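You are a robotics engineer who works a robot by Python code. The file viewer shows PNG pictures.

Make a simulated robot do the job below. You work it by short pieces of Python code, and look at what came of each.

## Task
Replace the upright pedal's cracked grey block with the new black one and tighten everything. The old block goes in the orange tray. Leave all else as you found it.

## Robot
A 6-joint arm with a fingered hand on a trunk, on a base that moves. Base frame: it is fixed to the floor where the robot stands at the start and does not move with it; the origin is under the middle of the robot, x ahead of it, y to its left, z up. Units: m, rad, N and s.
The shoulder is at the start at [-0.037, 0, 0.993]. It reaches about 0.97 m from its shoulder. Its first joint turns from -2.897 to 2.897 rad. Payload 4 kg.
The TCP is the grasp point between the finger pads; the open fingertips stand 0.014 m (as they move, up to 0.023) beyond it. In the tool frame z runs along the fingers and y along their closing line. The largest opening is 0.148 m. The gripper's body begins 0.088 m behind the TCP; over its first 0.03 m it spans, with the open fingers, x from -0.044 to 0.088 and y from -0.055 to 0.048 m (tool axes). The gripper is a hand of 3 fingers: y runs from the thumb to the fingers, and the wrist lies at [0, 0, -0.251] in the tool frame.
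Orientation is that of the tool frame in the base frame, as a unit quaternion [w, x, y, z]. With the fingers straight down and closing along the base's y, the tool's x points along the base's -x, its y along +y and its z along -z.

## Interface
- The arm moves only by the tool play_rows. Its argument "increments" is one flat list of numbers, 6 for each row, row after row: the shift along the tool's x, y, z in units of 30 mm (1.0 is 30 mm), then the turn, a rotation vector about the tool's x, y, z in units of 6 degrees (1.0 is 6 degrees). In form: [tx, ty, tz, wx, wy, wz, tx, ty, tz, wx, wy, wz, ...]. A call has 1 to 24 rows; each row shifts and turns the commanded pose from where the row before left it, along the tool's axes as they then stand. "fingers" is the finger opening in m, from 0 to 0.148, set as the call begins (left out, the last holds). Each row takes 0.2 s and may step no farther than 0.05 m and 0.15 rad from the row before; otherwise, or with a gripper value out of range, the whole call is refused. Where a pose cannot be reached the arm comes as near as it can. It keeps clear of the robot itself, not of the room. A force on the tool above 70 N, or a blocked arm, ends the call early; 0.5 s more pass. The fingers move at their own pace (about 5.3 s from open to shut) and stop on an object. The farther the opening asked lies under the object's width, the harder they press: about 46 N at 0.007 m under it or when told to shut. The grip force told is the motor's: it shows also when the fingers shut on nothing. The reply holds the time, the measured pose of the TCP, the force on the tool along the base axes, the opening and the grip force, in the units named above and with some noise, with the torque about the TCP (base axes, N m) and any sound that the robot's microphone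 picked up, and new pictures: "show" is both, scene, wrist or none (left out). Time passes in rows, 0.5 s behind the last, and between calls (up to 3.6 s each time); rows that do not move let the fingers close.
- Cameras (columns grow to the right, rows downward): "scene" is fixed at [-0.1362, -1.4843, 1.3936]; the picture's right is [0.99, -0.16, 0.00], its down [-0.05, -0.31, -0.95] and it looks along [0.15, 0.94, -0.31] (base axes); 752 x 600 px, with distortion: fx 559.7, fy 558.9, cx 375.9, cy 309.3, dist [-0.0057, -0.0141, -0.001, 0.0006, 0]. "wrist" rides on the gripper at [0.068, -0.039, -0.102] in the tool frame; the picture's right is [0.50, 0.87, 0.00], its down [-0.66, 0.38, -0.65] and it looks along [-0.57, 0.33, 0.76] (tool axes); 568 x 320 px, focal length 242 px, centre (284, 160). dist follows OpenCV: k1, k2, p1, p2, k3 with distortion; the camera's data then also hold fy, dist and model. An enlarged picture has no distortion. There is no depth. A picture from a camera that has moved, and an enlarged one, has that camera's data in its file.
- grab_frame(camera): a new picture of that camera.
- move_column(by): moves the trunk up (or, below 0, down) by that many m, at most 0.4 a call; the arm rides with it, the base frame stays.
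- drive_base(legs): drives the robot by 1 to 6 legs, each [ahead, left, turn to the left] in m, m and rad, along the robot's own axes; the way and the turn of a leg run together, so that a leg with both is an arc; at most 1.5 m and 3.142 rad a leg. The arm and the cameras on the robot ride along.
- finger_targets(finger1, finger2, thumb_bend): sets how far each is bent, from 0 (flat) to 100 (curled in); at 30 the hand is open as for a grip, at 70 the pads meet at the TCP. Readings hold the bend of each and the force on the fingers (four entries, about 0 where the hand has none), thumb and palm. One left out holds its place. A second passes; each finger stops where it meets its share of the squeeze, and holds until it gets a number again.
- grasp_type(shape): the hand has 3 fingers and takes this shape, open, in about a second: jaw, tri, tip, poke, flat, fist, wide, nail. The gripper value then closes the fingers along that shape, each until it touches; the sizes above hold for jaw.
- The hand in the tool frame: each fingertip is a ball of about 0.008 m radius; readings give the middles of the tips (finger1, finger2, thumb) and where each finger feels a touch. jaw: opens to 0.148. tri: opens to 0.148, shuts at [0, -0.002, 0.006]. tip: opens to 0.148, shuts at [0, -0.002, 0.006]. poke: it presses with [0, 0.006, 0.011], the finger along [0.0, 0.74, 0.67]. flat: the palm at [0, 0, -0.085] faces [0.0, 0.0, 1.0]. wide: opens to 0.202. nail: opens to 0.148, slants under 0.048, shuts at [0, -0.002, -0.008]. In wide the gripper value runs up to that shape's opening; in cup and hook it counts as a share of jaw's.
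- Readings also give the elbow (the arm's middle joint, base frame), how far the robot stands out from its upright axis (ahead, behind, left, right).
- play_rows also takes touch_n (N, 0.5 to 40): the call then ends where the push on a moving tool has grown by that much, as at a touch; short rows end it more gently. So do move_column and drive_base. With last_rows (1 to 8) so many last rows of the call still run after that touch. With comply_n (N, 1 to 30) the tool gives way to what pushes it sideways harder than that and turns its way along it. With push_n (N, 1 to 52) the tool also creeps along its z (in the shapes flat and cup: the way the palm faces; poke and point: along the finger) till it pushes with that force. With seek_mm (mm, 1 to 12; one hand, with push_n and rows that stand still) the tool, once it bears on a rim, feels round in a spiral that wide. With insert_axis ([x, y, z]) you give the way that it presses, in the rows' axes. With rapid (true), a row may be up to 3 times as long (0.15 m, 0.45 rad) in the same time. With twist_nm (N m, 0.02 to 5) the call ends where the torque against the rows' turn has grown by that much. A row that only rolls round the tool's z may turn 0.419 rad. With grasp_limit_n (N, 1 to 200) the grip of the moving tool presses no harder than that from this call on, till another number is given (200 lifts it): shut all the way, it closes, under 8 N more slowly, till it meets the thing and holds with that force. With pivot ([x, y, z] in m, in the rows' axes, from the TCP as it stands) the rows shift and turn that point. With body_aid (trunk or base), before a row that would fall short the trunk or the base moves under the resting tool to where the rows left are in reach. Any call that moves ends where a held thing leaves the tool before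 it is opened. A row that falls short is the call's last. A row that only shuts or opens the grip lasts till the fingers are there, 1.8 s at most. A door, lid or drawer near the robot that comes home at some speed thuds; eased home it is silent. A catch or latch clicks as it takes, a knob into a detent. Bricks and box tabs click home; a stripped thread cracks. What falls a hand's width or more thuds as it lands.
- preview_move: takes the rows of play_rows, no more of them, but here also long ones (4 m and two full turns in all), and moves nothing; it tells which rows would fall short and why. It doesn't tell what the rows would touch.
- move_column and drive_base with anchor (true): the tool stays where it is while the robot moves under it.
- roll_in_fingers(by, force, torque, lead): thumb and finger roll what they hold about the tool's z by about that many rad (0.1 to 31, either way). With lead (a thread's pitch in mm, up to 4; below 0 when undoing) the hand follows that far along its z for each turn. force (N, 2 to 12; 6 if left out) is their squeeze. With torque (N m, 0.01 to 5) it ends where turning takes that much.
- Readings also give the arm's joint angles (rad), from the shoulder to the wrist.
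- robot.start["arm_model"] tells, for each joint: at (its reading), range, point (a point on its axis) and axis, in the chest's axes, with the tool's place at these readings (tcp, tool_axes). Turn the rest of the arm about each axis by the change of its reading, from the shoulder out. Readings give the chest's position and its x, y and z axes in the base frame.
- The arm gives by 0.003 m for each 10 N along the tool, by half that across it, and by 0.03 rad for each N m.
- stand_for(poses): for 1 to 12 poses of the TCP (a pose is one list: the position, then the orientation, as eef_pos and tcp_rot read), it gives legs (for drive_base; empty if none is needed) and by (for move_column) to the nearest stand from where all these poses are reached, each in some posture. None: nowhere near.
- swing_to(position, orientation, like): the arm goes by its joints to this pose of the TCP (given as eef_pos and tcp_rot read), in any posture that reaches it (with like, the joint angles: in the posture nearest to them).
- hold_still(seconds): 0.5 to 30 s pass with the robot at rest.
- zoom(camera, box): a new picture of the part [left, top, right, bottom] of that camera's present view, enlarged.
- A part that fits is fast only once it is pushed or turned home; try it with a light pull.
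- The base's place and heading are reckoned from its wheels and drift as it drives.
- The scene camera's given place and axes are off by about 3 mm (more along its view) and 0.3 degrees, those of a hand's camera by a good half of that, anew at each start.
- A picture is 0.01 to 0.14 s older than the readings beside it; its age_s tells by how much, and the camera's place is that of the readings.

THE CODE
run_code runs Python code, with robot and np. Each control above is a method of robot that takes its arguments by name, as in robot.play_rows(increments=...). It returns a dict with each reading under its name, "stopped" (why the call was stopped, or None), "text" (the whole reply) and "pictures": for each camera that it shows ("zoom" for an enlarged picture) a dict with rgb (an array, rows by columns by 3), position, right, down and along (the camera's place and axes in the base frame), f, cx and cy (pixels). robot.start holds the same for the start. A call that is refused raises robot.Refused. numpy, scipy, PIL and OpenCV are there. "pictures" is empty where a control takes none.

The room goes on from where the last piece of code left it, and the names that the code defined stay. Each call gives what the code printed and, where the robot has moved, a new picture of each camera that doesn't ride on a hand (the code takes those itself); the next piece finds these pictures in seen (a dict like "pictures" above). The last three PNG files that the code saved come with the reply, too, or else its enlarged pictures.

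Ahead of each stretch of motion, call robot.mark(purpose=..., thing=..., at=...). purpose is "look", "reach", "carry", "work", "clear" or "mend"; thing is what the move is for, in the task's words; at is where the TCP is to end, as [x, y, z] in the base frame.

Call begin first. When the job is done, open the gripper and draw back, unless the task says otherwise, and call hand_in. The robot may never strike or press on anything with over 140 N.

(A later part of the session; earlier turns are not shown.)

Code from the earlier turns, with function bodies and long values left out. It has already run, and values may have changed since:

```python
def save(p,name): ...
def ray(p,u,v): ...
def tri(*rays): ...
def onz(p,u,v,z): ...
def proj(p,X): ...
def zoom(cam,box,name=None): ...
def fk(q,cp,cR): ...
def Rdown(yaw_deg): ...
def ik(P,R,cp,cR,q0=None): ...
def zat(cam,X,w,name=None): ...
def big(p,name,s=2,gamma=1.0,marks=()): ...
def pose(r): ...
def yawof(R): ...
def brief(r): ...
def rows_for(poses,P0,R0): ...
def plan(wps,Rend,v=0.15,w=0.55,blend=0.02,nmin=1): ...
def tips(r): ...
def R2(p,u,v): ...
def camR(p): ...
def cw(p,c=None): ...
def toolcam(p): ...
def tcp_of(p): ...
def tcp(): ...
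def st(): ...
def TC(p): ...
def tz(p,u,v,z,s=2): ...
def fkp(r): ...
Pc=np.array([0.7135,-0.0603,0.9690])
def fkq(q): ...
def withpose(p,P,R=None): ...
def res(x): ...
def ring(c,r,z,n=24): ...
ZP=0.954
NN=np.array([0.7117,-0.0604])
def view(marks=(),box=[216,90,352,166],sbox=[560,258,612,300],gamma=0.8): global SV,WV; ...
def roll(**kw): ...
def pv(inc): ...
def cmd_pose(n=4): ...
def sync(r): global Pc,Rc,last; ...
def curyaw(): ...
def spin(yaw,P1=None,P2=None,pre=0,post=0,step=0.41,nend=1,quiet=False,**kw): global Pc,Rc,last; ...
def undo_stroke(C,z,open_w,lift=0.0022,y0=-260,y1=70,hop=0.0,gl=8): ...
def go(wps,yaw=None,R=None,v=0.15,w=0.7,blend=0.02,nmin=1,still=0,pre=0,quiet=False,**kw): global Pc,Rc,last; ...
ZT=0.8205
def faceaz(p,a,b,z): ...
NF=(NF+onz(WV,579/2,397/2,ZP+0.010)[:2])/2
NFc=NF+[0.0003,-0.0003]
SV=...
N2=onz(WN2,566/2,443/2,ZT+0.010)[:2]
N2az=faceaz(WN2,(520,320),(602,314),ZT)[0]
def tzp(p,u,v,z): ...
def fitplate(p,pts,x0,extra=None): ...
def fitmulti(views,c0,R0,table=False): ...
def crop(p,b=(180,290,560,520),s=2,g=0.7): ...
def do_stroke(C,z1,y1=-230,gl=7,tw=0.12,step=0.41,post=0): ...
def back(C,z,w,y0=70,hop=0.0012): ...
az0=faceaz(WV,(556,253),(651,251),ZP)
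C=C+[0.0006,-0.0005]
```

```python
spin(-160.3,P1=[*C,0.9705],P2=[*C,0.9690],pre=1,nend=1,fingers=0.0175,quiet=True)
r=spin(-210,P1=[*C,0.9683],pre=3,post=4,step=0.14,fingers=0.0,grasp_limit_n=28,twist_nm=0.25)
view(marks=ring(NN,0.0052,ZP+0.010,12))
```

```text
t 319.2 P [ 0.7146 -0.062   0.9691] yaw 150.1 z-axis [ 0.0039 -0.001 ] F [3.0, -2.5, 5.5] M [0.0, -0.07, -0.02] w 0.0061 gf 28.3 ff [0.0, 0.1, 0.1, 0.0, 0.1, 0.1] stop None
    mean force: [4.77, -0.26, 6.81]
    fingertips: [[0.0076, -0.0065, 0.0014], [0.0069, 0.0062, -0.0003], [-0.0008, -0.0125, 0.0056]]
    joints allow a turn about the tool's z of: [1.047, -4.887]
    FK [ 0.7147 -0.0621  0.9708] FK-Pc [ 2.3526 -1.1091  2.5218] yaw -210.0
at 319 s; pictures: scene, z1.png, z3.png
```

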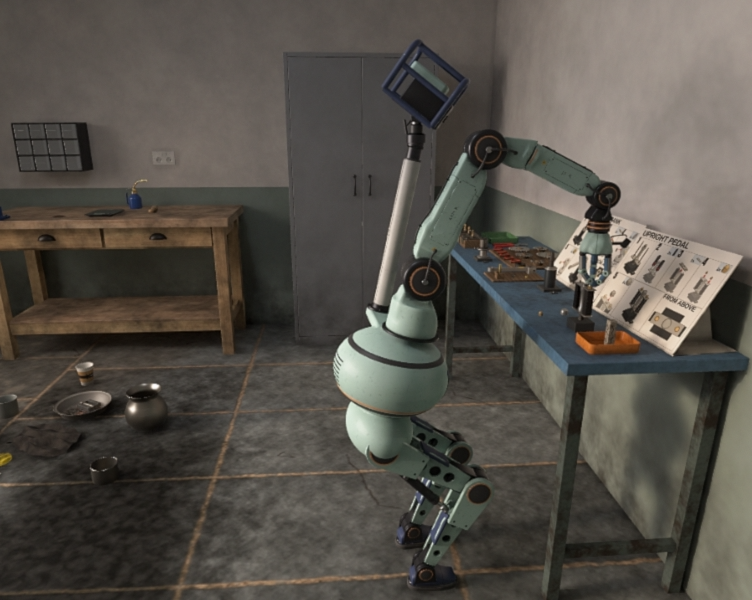

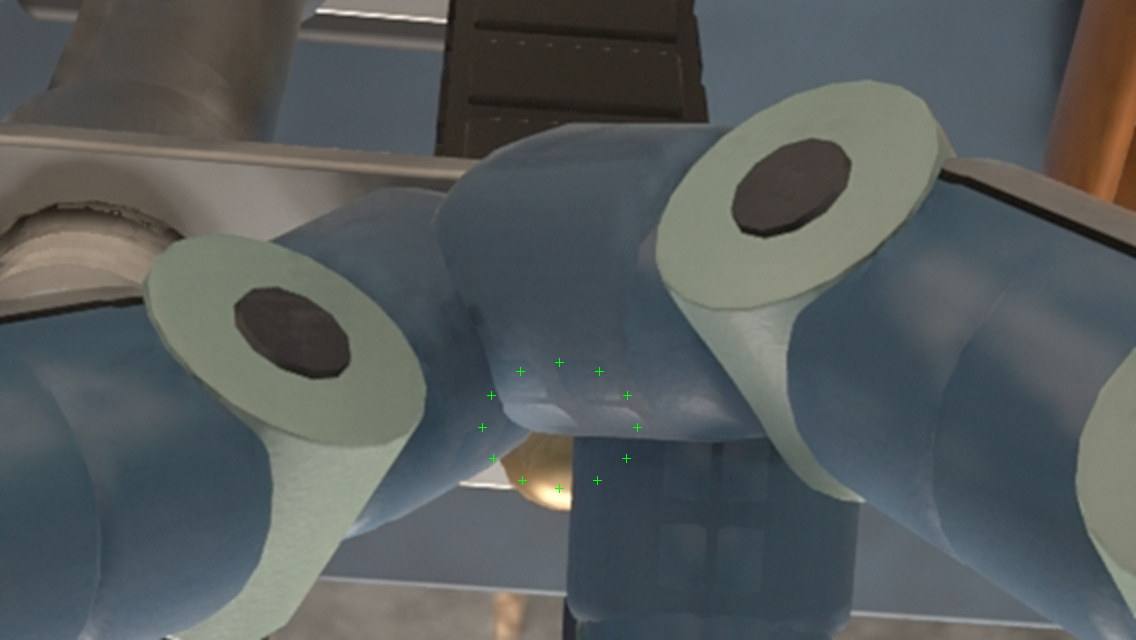

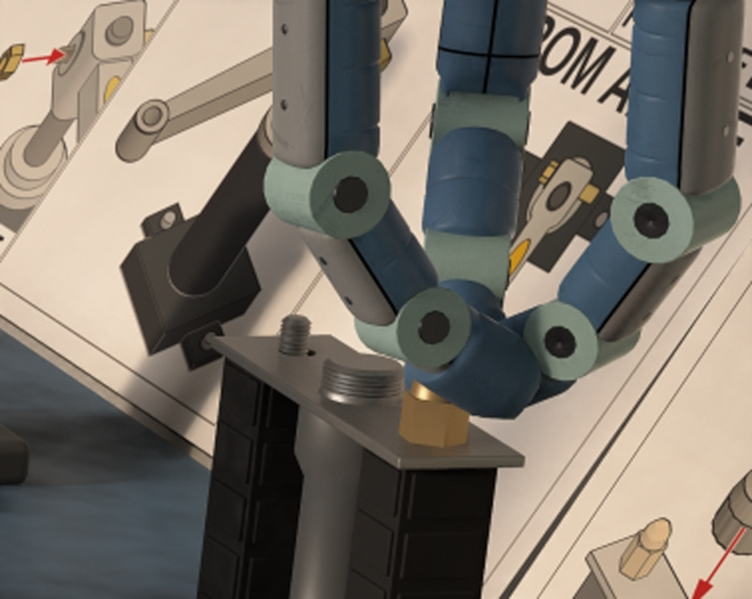

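```python
robot.mark(purpose='clear',thing="near cap nut",at=[*NN,0.995])
go([[*C,0.995]],yaw=-190,pre=3,v=0.06,fingers=0.022,grasp_limit_n=7)
view(box=[216,60,352,136]);big(WV,'z2.png');save(SV,'z4.png');WNN=WV
robot.mark(purpose='reach',thing="far cap nut",at=[*N2,0.835])
y2=(N2az+90)%60-60;print(y2)
go([[0.656,0.105,0.998],[*N2,0.85]],yaw=y2,blend=0.07,v=0.15,w=0.72)
view(box=[216,70,352,146],sbox=None,marks=ring(N2,0.0052,ZT+0.010,12))
```

```text
t 322.1 P [ 0.7128 -0.0615  0.9943] yaw 170.2 z-axis [-0.0002 -0.002 ] F [-0.6, -0.4, -0.4] M [-0.02, 0.01, 0.02] w 0.0218 gf 0.0 ff [0.0, 0.0, 0.1, 0.1, 0.1, 0.1] stop None
    fingertips: [[0.0172, 0.0083, 0.0061], [-0.0174, 0.0103, 0.0057], [-0.0002, -0.0185, 0.0058]]
    joints allow a turn about the tool's z of: [1.396, -4.538]
    FK [ 0.7125 -0.0611  0.9957] FK-Pc [ 0.1266 -0.1854  0.7184]
-37.57558912690655
t 327.1 P [0.6552 0.109  0.8502] yaw -37.7 z-axis [ 0.0038 -0.0013] F [-1.5, 0.2, -0.1] M [0.02, 0.02, 0.02] w 0.0218 gf 0.0 ff [0.0, 0.0, 0.0, 0.1, 0.0, 0.0] stop None
    fingertips: [[0.0159, 0.0089, 0.0059], [-0.0174, 0.0103, 0.0057], [-0.0002, -0.0185, 0.0058]]
    joints allow a turn about the tool's z of: [3.491, -2.269]
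    FK [0.6553 0.1091 0.852 ] FK-Pc [ 0.8517 -0.2644  1.9994]
at 327 s; pictures: scene, z2.png, z4.png, z1.png
```

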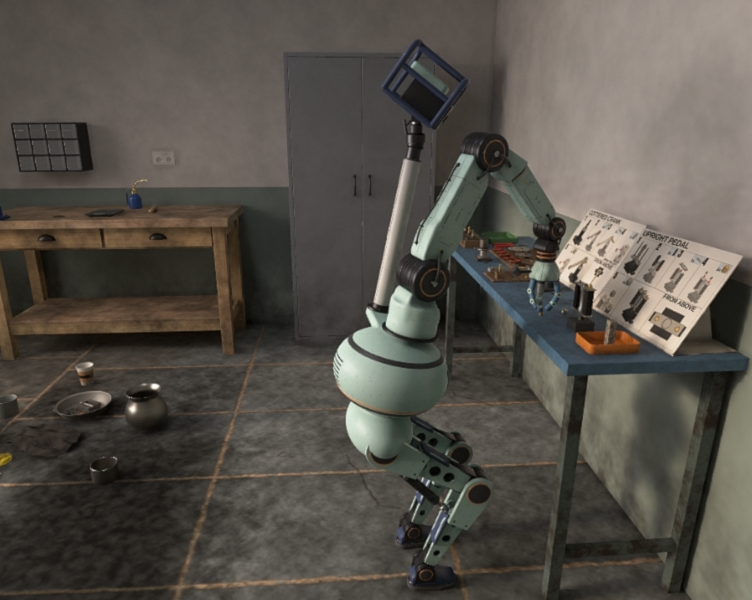

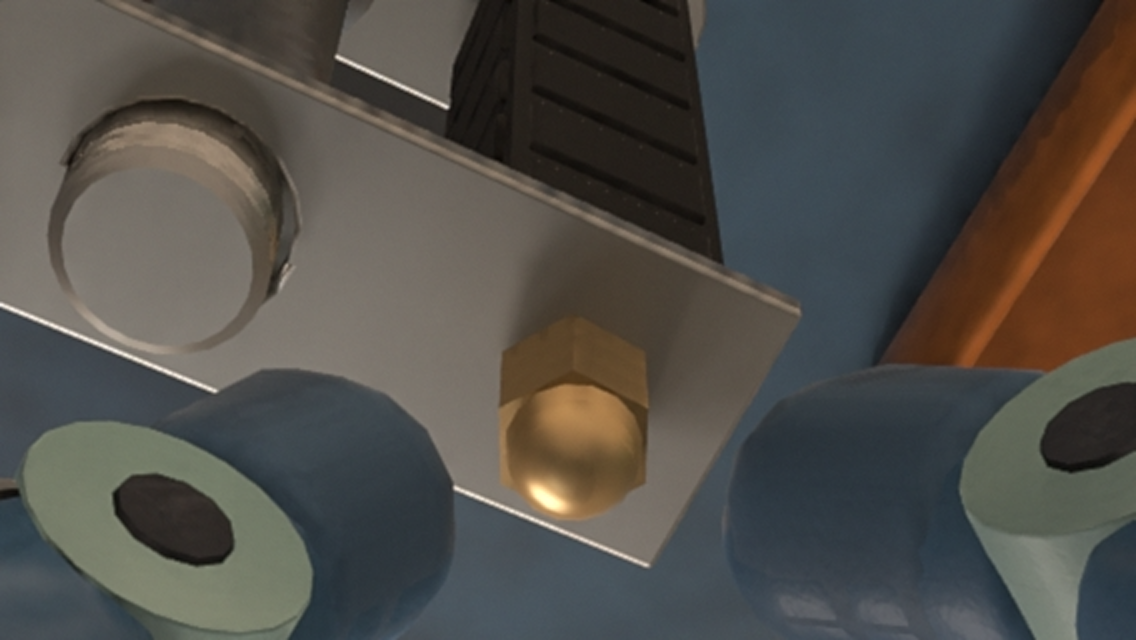

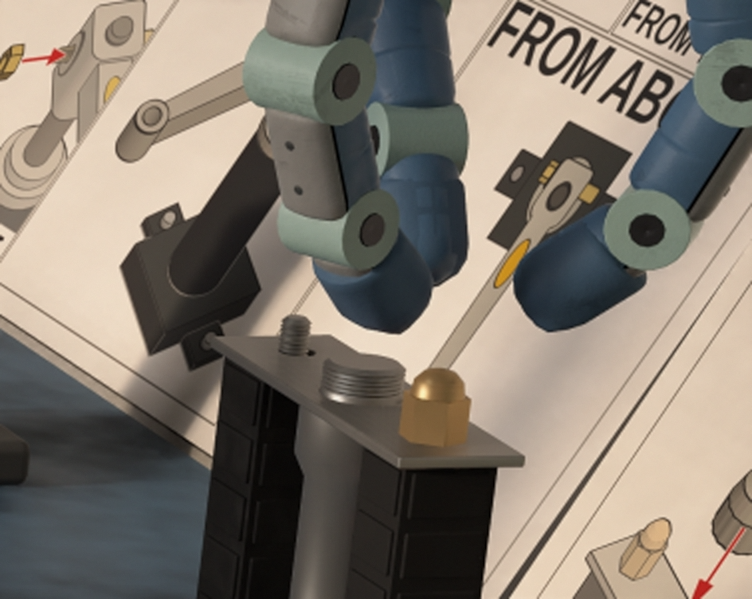

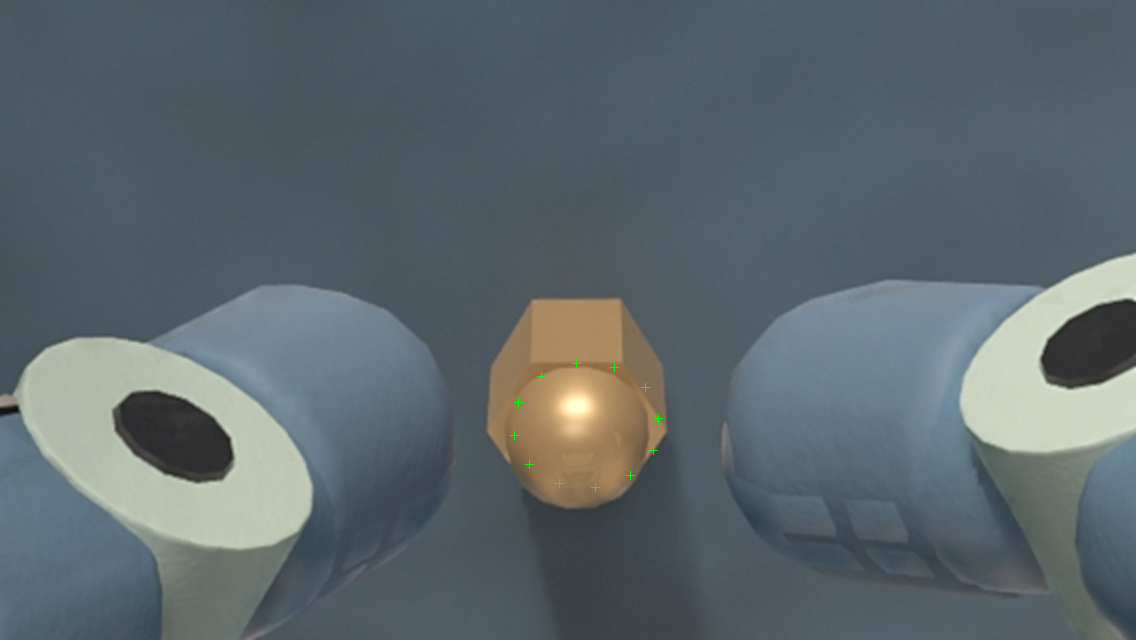

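```python
n=onz(WV,577/2,437/2,ZT+0.010)[:2];print(n,N2)
G=(n+N2)/2-[0.0003,0]
r=go([[*G,0.8335]],v=0.016,touch_n=2.5,fingers=0.018)
r=robot.play_rows(increments=[0.0]*6*2,fingers=0.0,grasp_limit_n=7);last=r;brief(r)
view(box=[216,90,352,166],sbox=None);big(WV,'z2.png')
ff=r['finger forces']
if min(ff[0],ff[1],ff[4])>3.5:
    robot.mark(purpose='carry',thing="far cap nut",at=[*NF,0.973])
    r=go([[Pc[0],Pc[1],1.0],[*NFc,1.003],[*NFc,0.9885]],yaw=70,blend=0.06,v=0.13)
    view(box=[216,78,352,154],marks=ring(NF,0.0018,ZP+0.008,8))
```

```text
[0.6553 0.1086] [0.6545 0.1094]
t 329.2 P [0.6549 0.1073 0.8346] yaw -37.8 z-axis [ 0.0038 -0.0013] F [0.4, -0.4, 0.3] M [0.01, 0.0, -0.01] w 0.0187 gf 0.1 ff [0.6, 0.0, 0.0, 0.0, 0.1, 0.1] stop stopped in row 7: the force on the tool changed by as much as was asked; the commanded pose now lies on the row's line, as far along as the tool got
    fingertips: [[0.0138, 0.0085, 0.0054], [-0.0142, 0.0086, 0.0057], [-0.0004, -0.016, 0.0053]]
    touch: [[0.0139, 0.0059, 0.0157], -, -]
    joints allow a turn about the tool's z of: [3.491, -2.443]
    stopped in row 7: the force on the tool changed by as much as was asked; the commanded pose now lies on the row's line, as far along as the tool got
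    FK [0.6547 0.1083 0.8354] FK-Pc [-0.4514 -0.6209  1.1015]
t 330.6 P [0.6549 0.1073 0.8344] yaw -37.8 z-axis [ 0.0038 -0.0013] F [-1.0, 0.5, 0.1] M [-0.01, 0.02, -0.01] w 0.0094 gf 7.1 ff [5.8, 5.4, 0.0, 0.0, 5.5, 0.1] stop None
    mean force: [0.07, 0.13, 0.93]
    fingertips: [[0.0086, 0.0049, 0.0045], [-0.0099, 0.0062, 0.0052], [0.0002, -0.0113, 0.005]]
    touch: [[0.0036, 0.0029, 0.0048], [-0.0047, 0.0032, 0.0054], [0.0011, -0.006, 0.0056]]
    joints allow a turn about the tool's z of: [3.491, -2.443]
t 334.5 P [0.7185 0.0055 0.9888] yaw 70.0 z-axis [-0.0005 -0.0028] F [-0.8, 0.5, 0.3] M [-0.04, 0.02, -0.03] w 0.0093 gf 6.9 ff [5.4, 5.7, 0.0, 0.0, 5.3, 0.0] stop None
    fingertips: [[0.0101, 0.0048, 0.0048], [-0.0099, 0.0062, 0.0052], [0.0002, -0.0113, 0.005]]
    touch: [[0.0046, 0.0036, 0.0063], [-0.005, 0.003, 0.0065], [-0.0004, -0.006, 0.0064]]
    joints allow a turn about the tool's z of: [5.76, -0.175]
    FK [0.7188 0.0052 0.9913] FK-Pc [1.1454 0.4093 2.7738]
at 334 s; pictures: scene, z2.png, z1.png, z3.png
```

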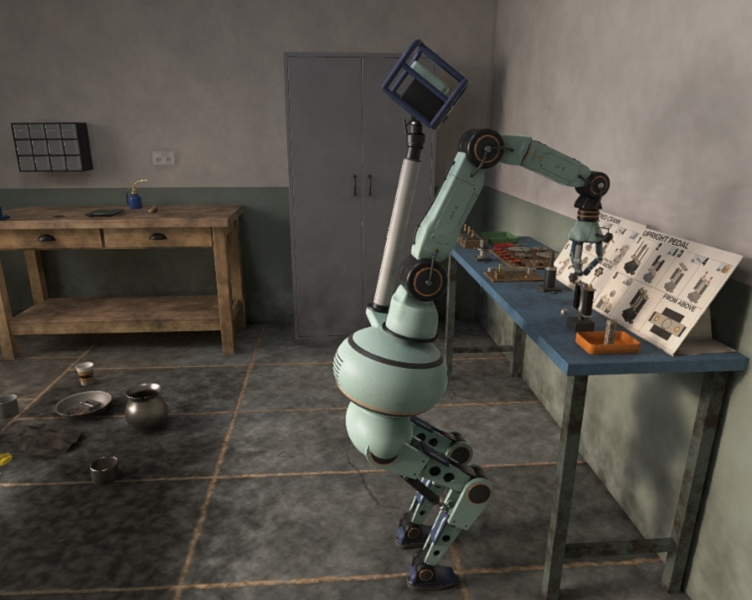

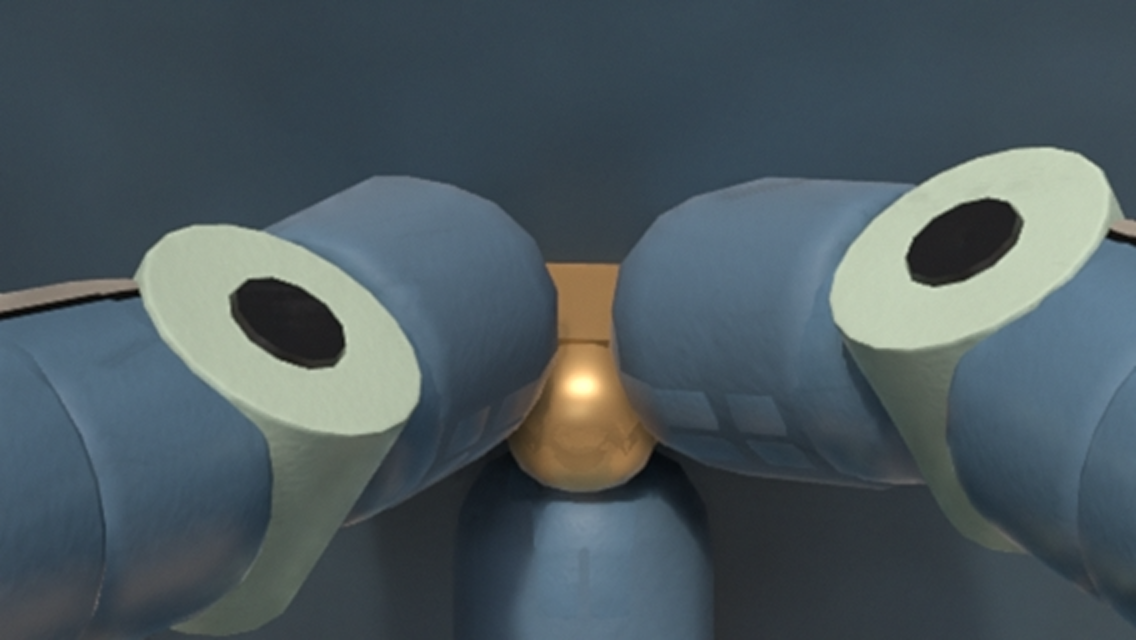

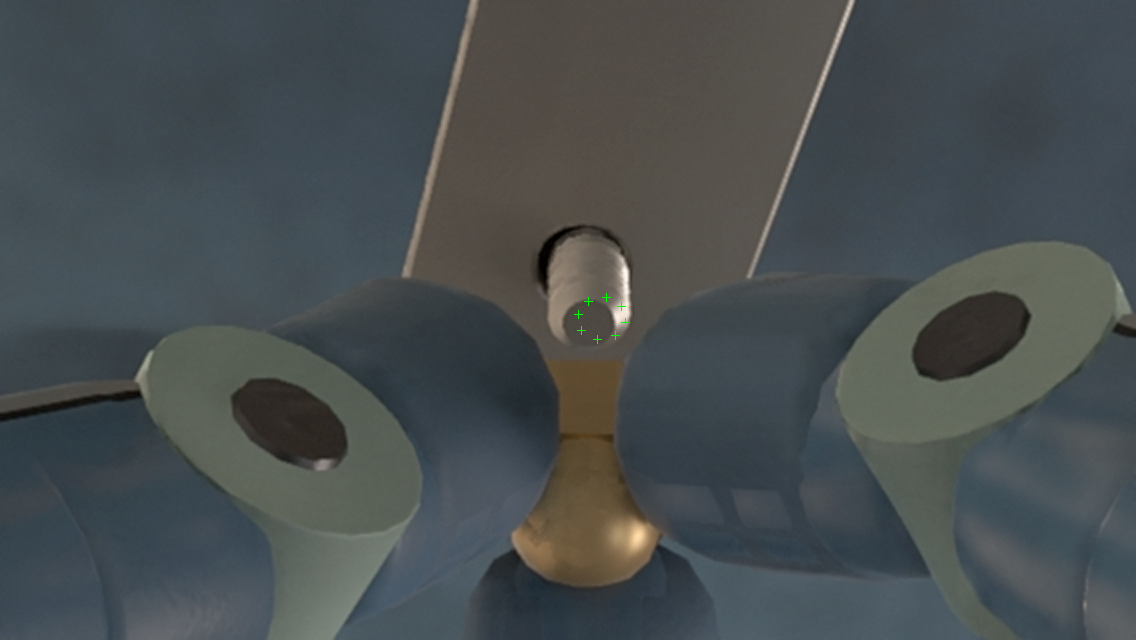

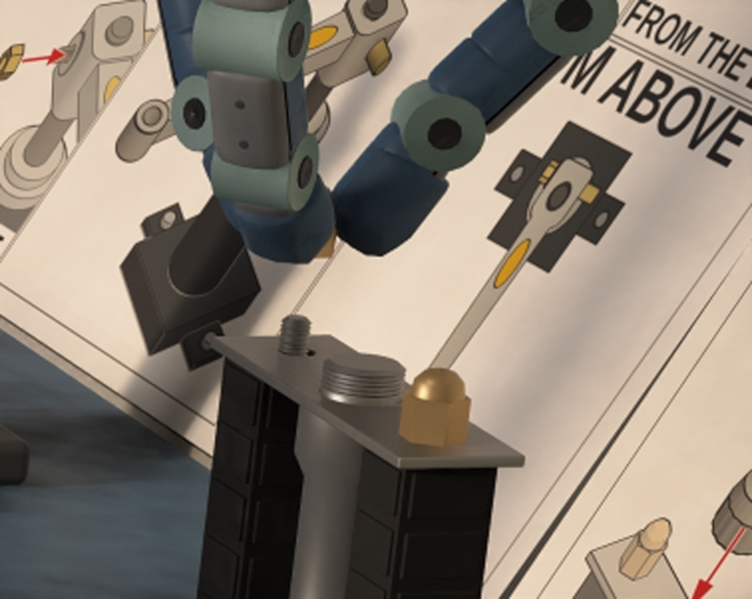

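```python
z0=fkp(last)[2]
n=onz(WV,586/2,509/2,z0-0.0043);rd=onz(WV,589/2,323/2,0.962);print(n,rd,(rd-n)*1000)
d=(rd-n)[:2]*0.7
r=go([[Pc[0]+d[0],Pc[1]+d[1],0.982],[Pc[0]+d[0],Pc[1]+d[1],0.967]],v=0.012,touch_n=2.5)
view(box=[216,78,352,154]);big(WV,'z2.png')
if r['stopped'] and fkp(r)[2]<0.9745:
    robot.mark(purpose='work',thing="far cap nut",at=[*NF,0.9695])
    C=Pc[:2].copy();z=Pc[2];print(z)
    spin(-230,P1=[*C,z-0.0008],P2=[*C,z-0.0012],post=2)
    back(C,z-0.0015,0.0175);brief(last);print(fkp(last))
    view(marks=ring(NF,0.0052,ZP+0.013,12))
```

```text
[0.7187 0.0049 0.987 ] [0.7181 0.0057 0.962 ] [ -0.5824   0.7527 -24.9738]
t 337.1 P [0.7178 0.0053 0.9725] yaw 70.0 z-axis [-0.0005 -0.0028] F [0.2, 0.7, 1.6] M [-0.05, 0.05, 0.01] w 0.0102 gf 7.0 ff [5.4, 6.1, 0.0, 0.0, 6.7, 0.0] stop stopped in row 11: the force on the tool changed by as much as was asked; the commanded pose now lies on the row's line, as far along as the tool got
    fingertips: [[0.0099, 0.0064, 0.0057], [-0.0103, 0.0053, 0.0045], [0.0002, -0.0113, 0.005]]
    touch: [[0.0056, 0.0031, 0.0044], [-0.0056, 0.0033, 0.005], [0.0, -0.0059, 0.0053]]
    joints allow a turn about the tool's z of: [5.76, -0.175]
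    stopped in row 11: the force on the tool changed by as much as was asked; the commanded pose now lies on the row's line, as far along as the tool got
    FK [0.7182 0.0052 0.973 ] FK-Pc [0.9747 0.0134 0.4187]
0.9726291654449596
t 340.6 P [0.7176 0.0056 0.9725] yaw 130.1 z-axis [0.0035 0.0028] F [1.2, 0.0, 0.5] M [0.0, -0.03, 0.01] w 0.0087 gf 6.3 ff [5.4, 5.2, 0.1, 0.1, 5.8, 0.1] stop None
    mean force: [0.95, -0.64, 0.78]
    fingertips: [[0.0099, 0.0053, 0.0061], [-0.0092, 0.0061, 0.0051], [0.0004, -0.0114, 0.0059]]
    touch: [[0.0046, 0.0034, 0.0057], [-0.0046, 0.0034, 0.0057], [0.0003, -0.0067, 0.006]]
    joints allow a turn about the tool's z of: [0.524, -5.411]
    FK [0.718  0.005  0.9734] FK-Pc [ 0.7963 -0.2059  1.9228] yaw -230.0
t 344.8 P [0.7167 0.0048 0.9708] yaw 70.0 z-axis [-0.0056  0.001 ] F [0.3, -0.5, 0.5] M [0.0, 0.02, 0.0] w 0.0174 gf 0.0 ff [0.1, 0.0, 0.0, 0.0, 0.0, 0.1] stop None
    fingertips: [[0.0132, 0.0077, 0.0063], [-0.0142, 0.0097, 0.0062], [0.0003, -0.0169, 0.0058]]
    joints allow a turn about the tool's z of: [5.76, -0.175]
[0.7181 0.0045 0.9716]
at 345 s; pictures: scene, z2.png, z1.png, z3.png
```

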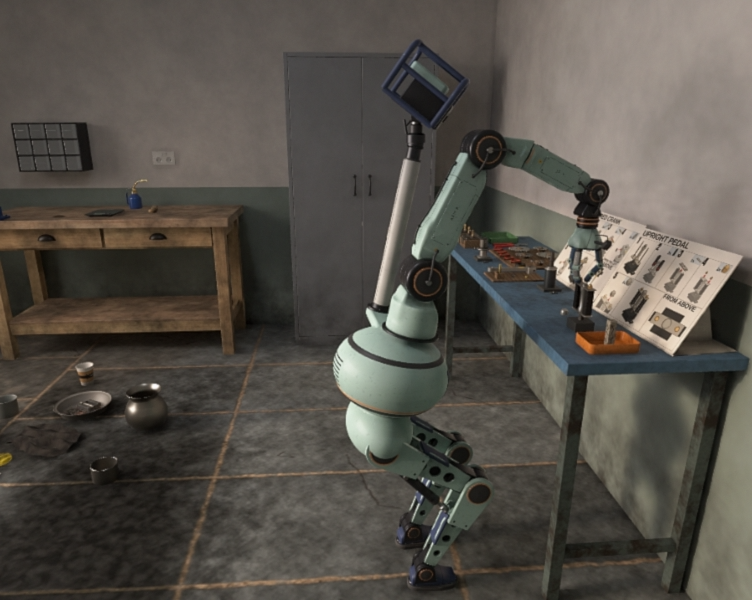

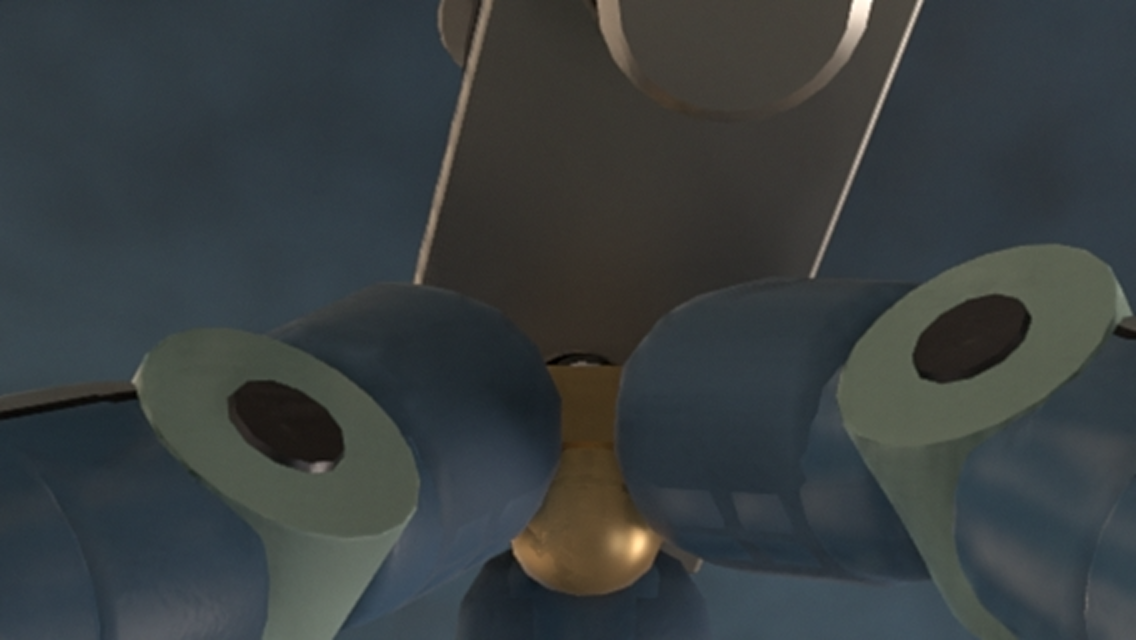

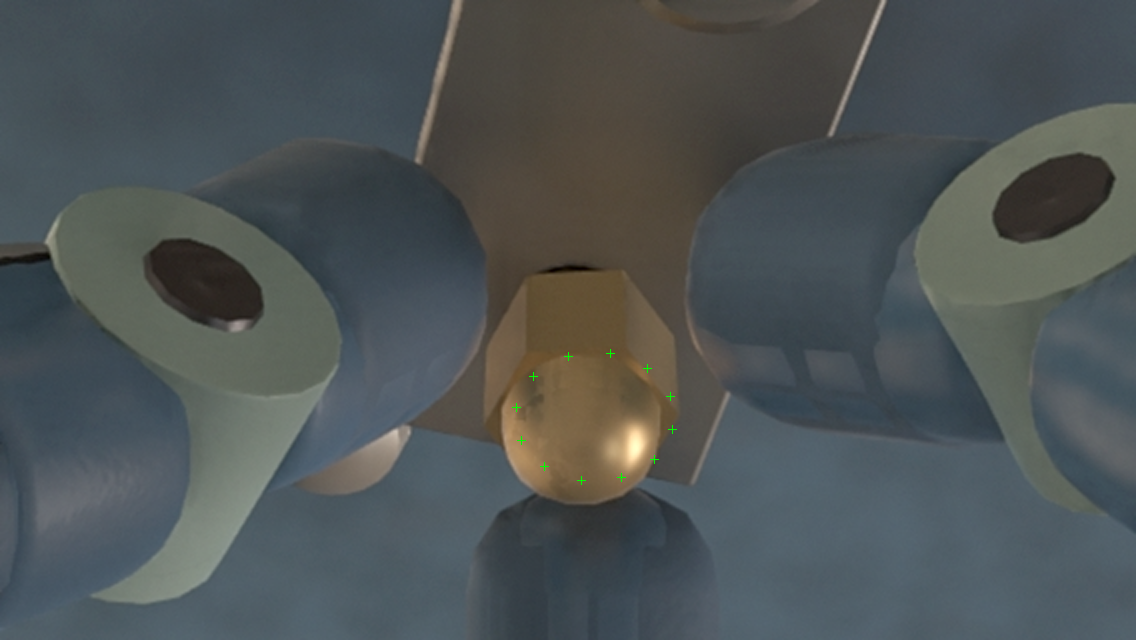

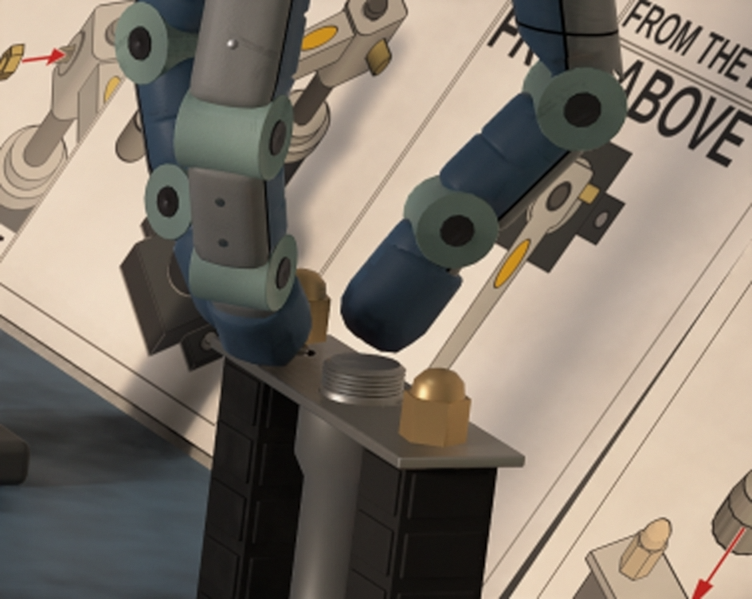

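```python
C=C+[0.0004,0]
for z1 in [0.9703,0.9697,0.9696]:
    r=do_stroke(C,z1)
    if r['stopped']: break
    back(C,z1,0.0175,hop=0.0016)
view(marks=ring(NF,0.0052,ZP+0.011,12));print(fkp(last))
```

```text
t 349.3 P [0.7169 0.0048 0.9706] yaw 130.0 z-axis [ 0.0018 -0.0008] F [-0.6, 0.5, 0.3] M [-0.02, 0.01, 0.01] w 0.0077 gf 5.6 ff [4.6, 8.4, 0.0, 0.0, 5.3, 0.1] stop None
    fingertips: [[0.0102, 0.0064, 0.0048], [-0.0086, 0.0065, 0.0062], [0.0001, -0.0126, 0.006]]
    touch: [[0.0041, 0.0036, 0.005], [-0.0052, 0.0031, 0.0078], [0.0, -0.006, 0.0064]]
    joints allow a turn about the tool's z of: [0.524, -5.411]
    FK [0.7179 0.0047 0.9708] FK-Pc [ 0.2791 -0.5561  0.4575] yaw -230.0
t 358.0 P [0.7192 0.006  0.971 ] yaw 129.8 z-axis [0.0008 0.0018] F [-0.1, -1.1, 1.3] M [0.03, 0.04, 0.02] w 0.0057 gf 4.9 ff [7.4, 7.7, 0.1, 0.0, 6.8, 0.0] stop None
    fingertips: [[0.01, 0.0051, 0.0058], [-0.01, 0.0061, 0.0059], [0.0001, -0.0112, 0.006]]
    touch: [[0.0059, 0.0037, 0.0075], [-0.0065, 0.0028, 0.0073], [-0.0003, -0.0059, 0.0071]]
    joints allow a turn about the tool's z of: [0.524, -5.411]
    FK [0.7186 0.0055 0.9704] FK-Pc [0.9599 0.2453 0.7452] yaw -230.0
t 366.7 P [0.719  0.0056 0.9708] yaw 130.1 z-axis [0.0007 0.0063] F [-0.3, 0.8, 0.0] M [0.04, 0.03, 0.03] w 0.0069 gf 4.8 ff [5.9, 6.4, 0.0, 0.1, 9.4, 0.1] stop None
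    fingertips: [[0.0093, 0.0053, 0.0064], [-0.0092, 0.0061, 0.0061], [0.0, -0.0112, 0.0057]]
    touch: [[0.0054, 0.0029, 0.0068], [-0.0058, 0.0033, 0.0068], [0.0007, -0.0079, 0.0084]]
    joints allow a turn about the tool's z of: [0.524, -5.411]
    FK [0.7178 0.0044 0.9698] FK-Pc [ 0.2341 -0.8248  0.1885] yaw -230.0
[0.7187 0.0043 0.971 ]
at 371 s; pictures: scene, z1.png, z3.png
```

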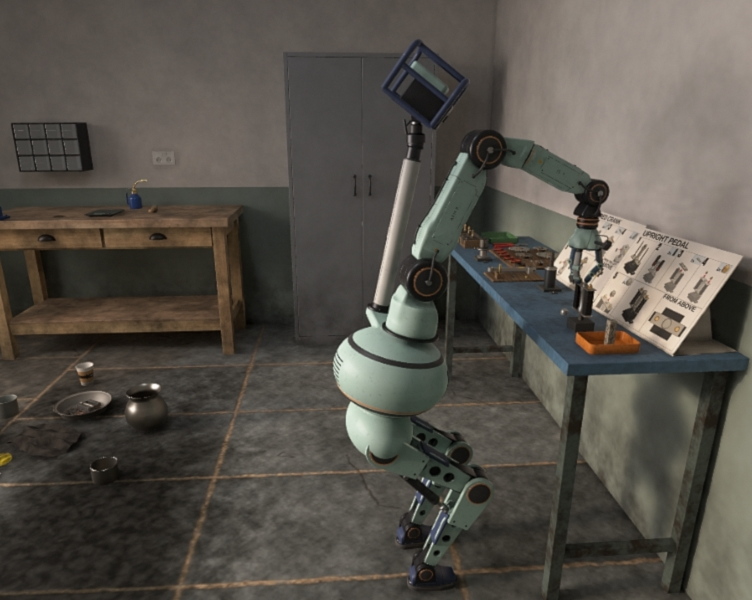

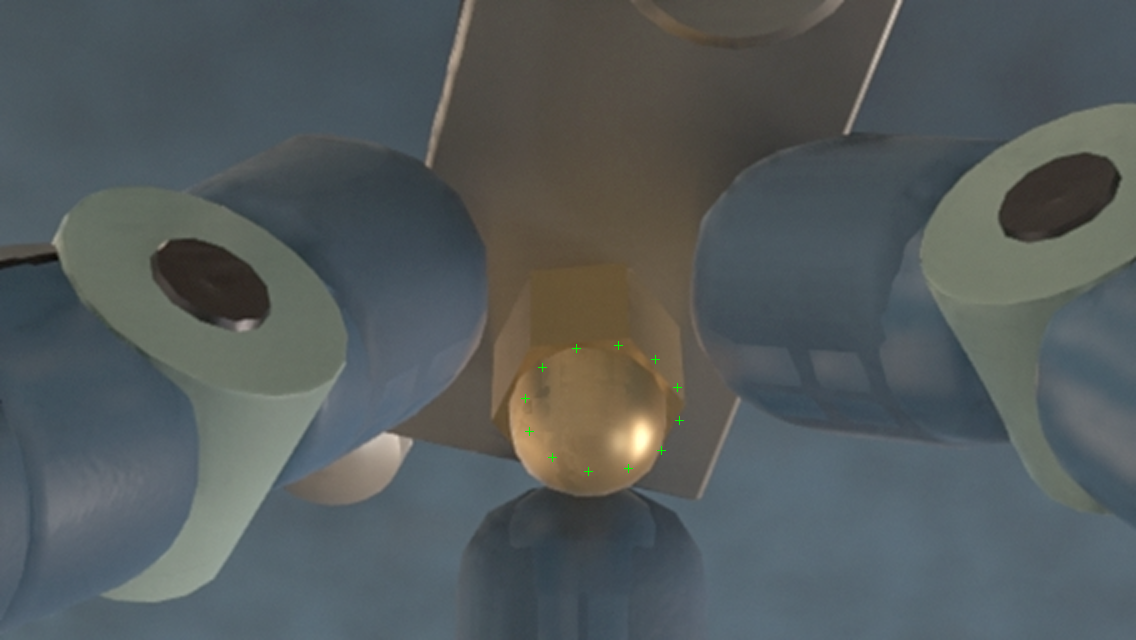

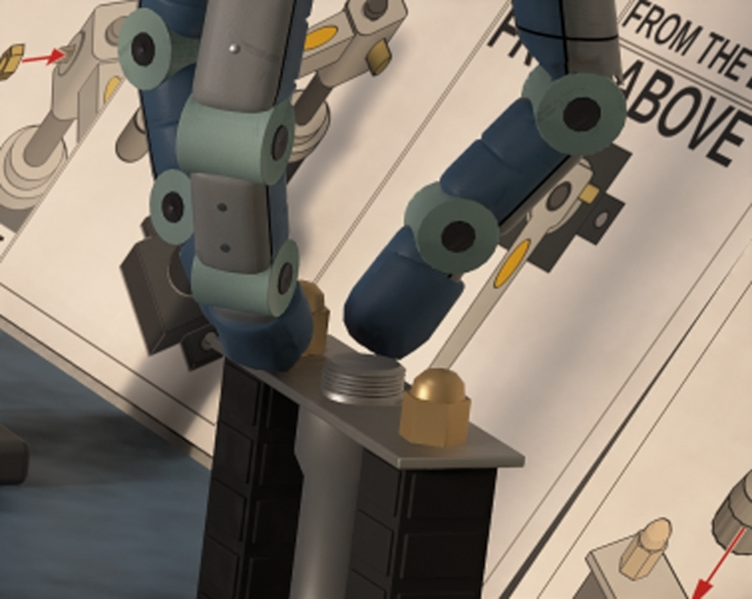

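```python
r=do_stroke(C,0.9690,y1=-145,gl=11,tw=0.15,step=0.33)
view(marks=ring(NF,0.0052,ZP+0.010,12))
```

```text
t 375.1 P [0.7164 0.0046 0.9695] yaw -144.8 z-axis [-0.0006  0.0019] F [0.9, -0.5, -0.4] M [-0.03, -0.03, 0.05] w 0.0082 gf 7.6 ff [8.2, 7.1, 0.0, 0.0, 6.7, 0.0] stop None
    fingertips: [[0.01, 0.0053, 0.0061], [-0.009, 0.0052, 0.005], [0.0, -0.0104, 0.0054]]
    touch: [[0.0054, 0.0031, 0.0076], [-0.0053, 0.0033, 0.0061], [0.0011, -0.0073, 0.0061]]
    joints allow a turn about the tool's z of: [1.92, -3.84]
    FK [0.7176 0.0051 0.9699] FK-Pc [ 0.0151 -0.1542  0.9128] yaw -145.0
at 375 s; pictures: scene, z1.png, z3.png
```

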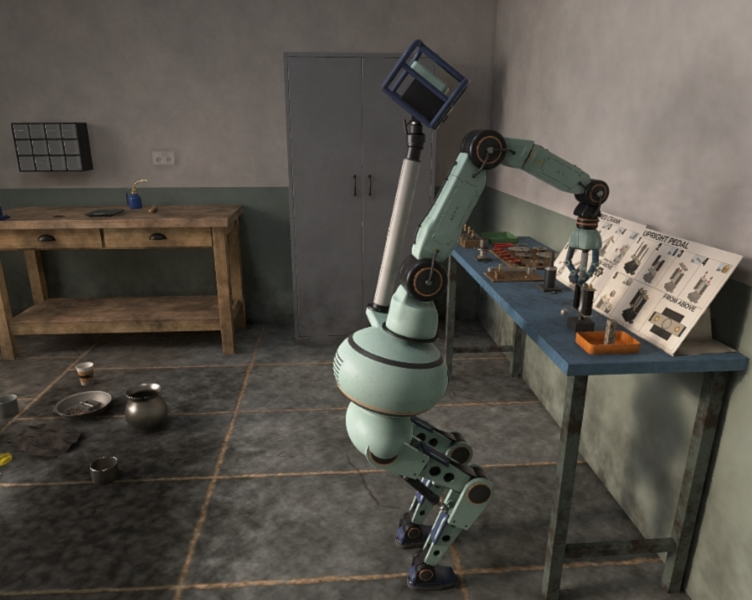

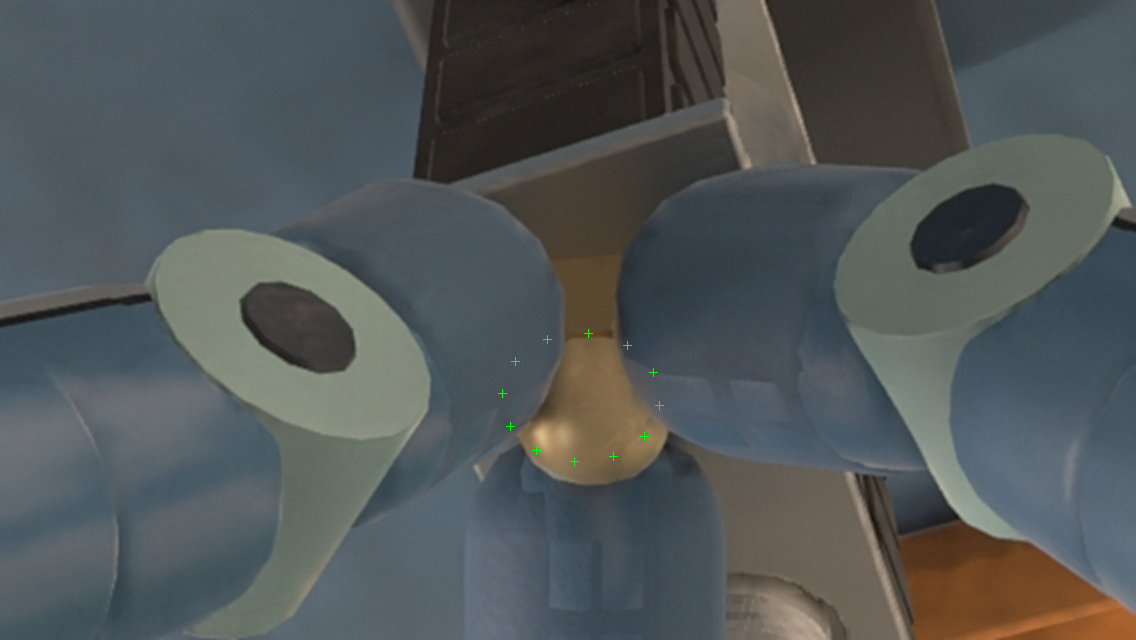

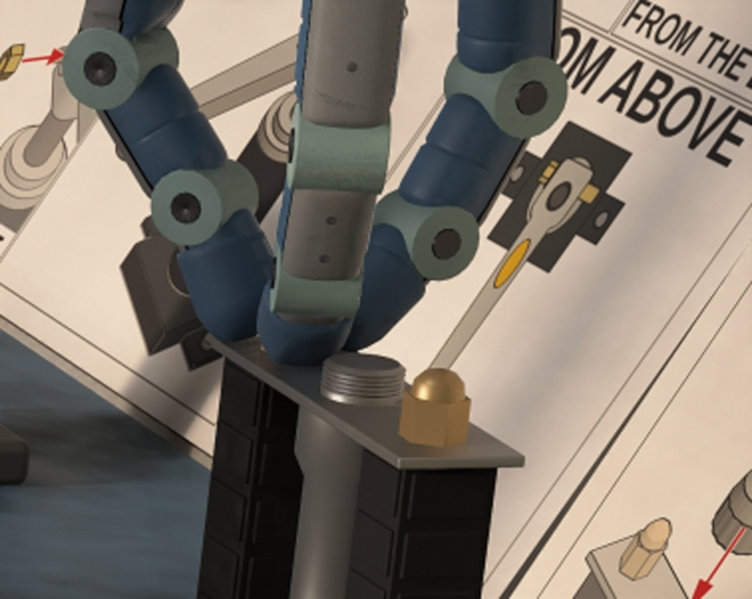

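```python
r=spin(-205,P1=[*C,0.9680],post=3,step=0.2,fingers=0.0,grasp_limit_n=14,twist_nm=0.15)
view(marks=ring(NF,0.0052,ZP+0.010,12))
```

```text
t 377.4 P [0.7183 0.0051 0.9691] yaw 154.8 z-axis [-0.0004 -0.002 ] F [0.1, 0.5, 4.0] M [0.02, -0.04, 0.07] w 0.0085 gf 13.7 ff [13.3, 12.8, 0.0, 0.0, 16.4, 0.0] stop None
    mean force: [0.47, 0.14, 3.02]
    fingertips: [[0.0107, 0.0041, 0.0047], [-0.0083, 0.0058, 0.0044], [0.0, -0.0104, 0.0054]]
    touch: [[0.007, 0.0036, 0.0059], [-0.0039, 0.0028, 0.0061], [0.0013, -0.0068, 0.0064]]
    joints allow a turn about the tool's z of: [0.873, -4.887]
    FK [0.7177 0.0051 0.9698] FK-Pc [ 0.1444 -0.1184  1.8464] yaw -205.0
at 377 s; pictures: scene, z1.png, z3.png
```

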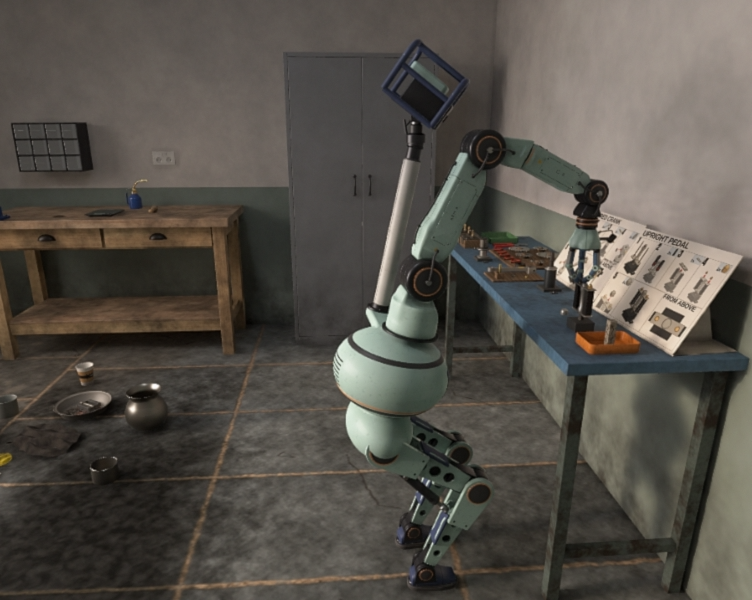

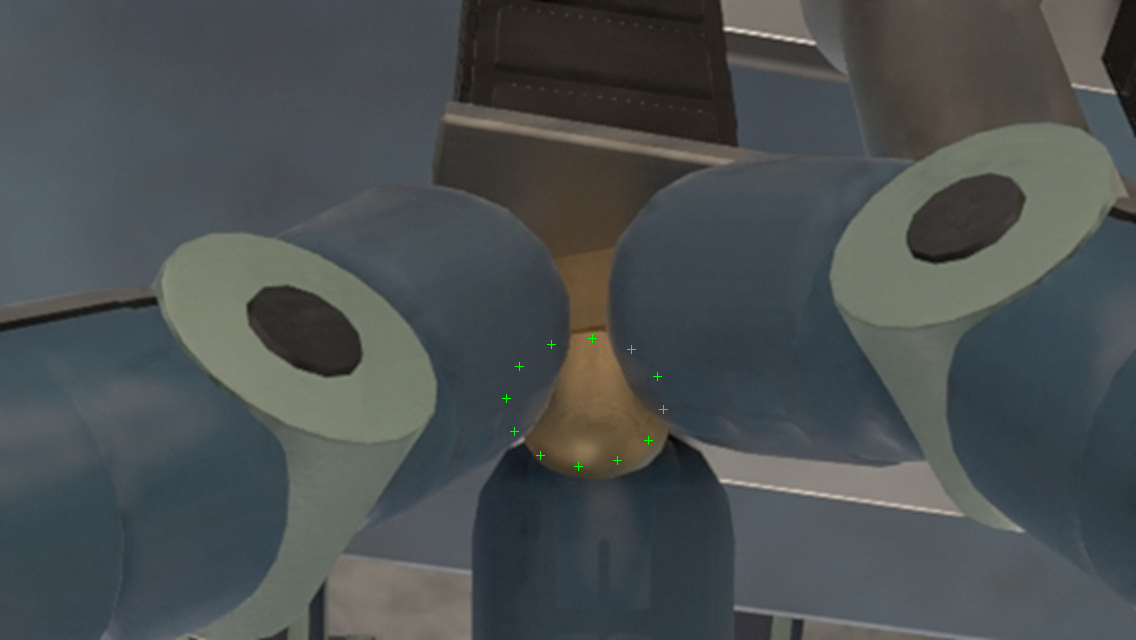

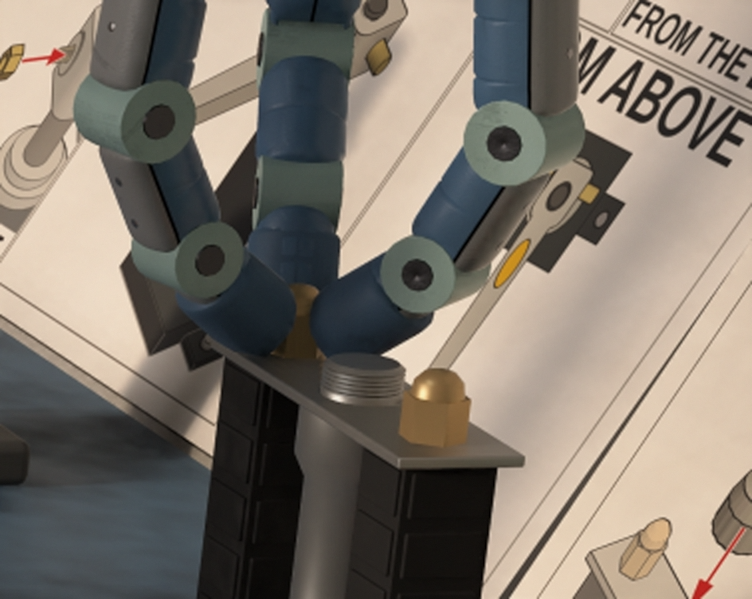

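```python
print(faceaz(WV,(557,258),(613,247),ZP))
r=spin(-245,post=3,step=0.14,twist_nm=0.15)
view(marks=ring(NF,0.0052,ZP+0.010,12))
```

```text
(np.float64(17.576504704269), np.float64(0.0038973455957489406))
t 380.1 P [0.7184 0.0051 0.9693] yaw 114.9 z-axis [-0.0012  0.0055] F [1.8, 2.5, 6.2] M [0.04, -0.04, 0.15] w 0.0084 gf 14.2 ff [12.4, 13.9, 0.1, 0.0, 19.8, 0.0] stop None
    mean force: [1.24, 2.59, 5.29]
    fingertips: [[0.0107, 0.0041, 0.0047], [-0.0083, 0.0058, 0.0044], [0.0005, -0.0108, 0.0063]]
    touch: [[0.0056, 0.0027, 0.0063], [-0.0044, 0.0013, 0.0068], [0.0009, -0.0081, 0.0082]]
    joints allow a turn about the tool's z of: [0.175, -5.585]
    FK [0.7179 0.0055 0.9706] FK-Pc [0.3061 0.3178 2.5521] yaw -245.0
at 380 s; pictures: scene, z1.png, z3.png
```

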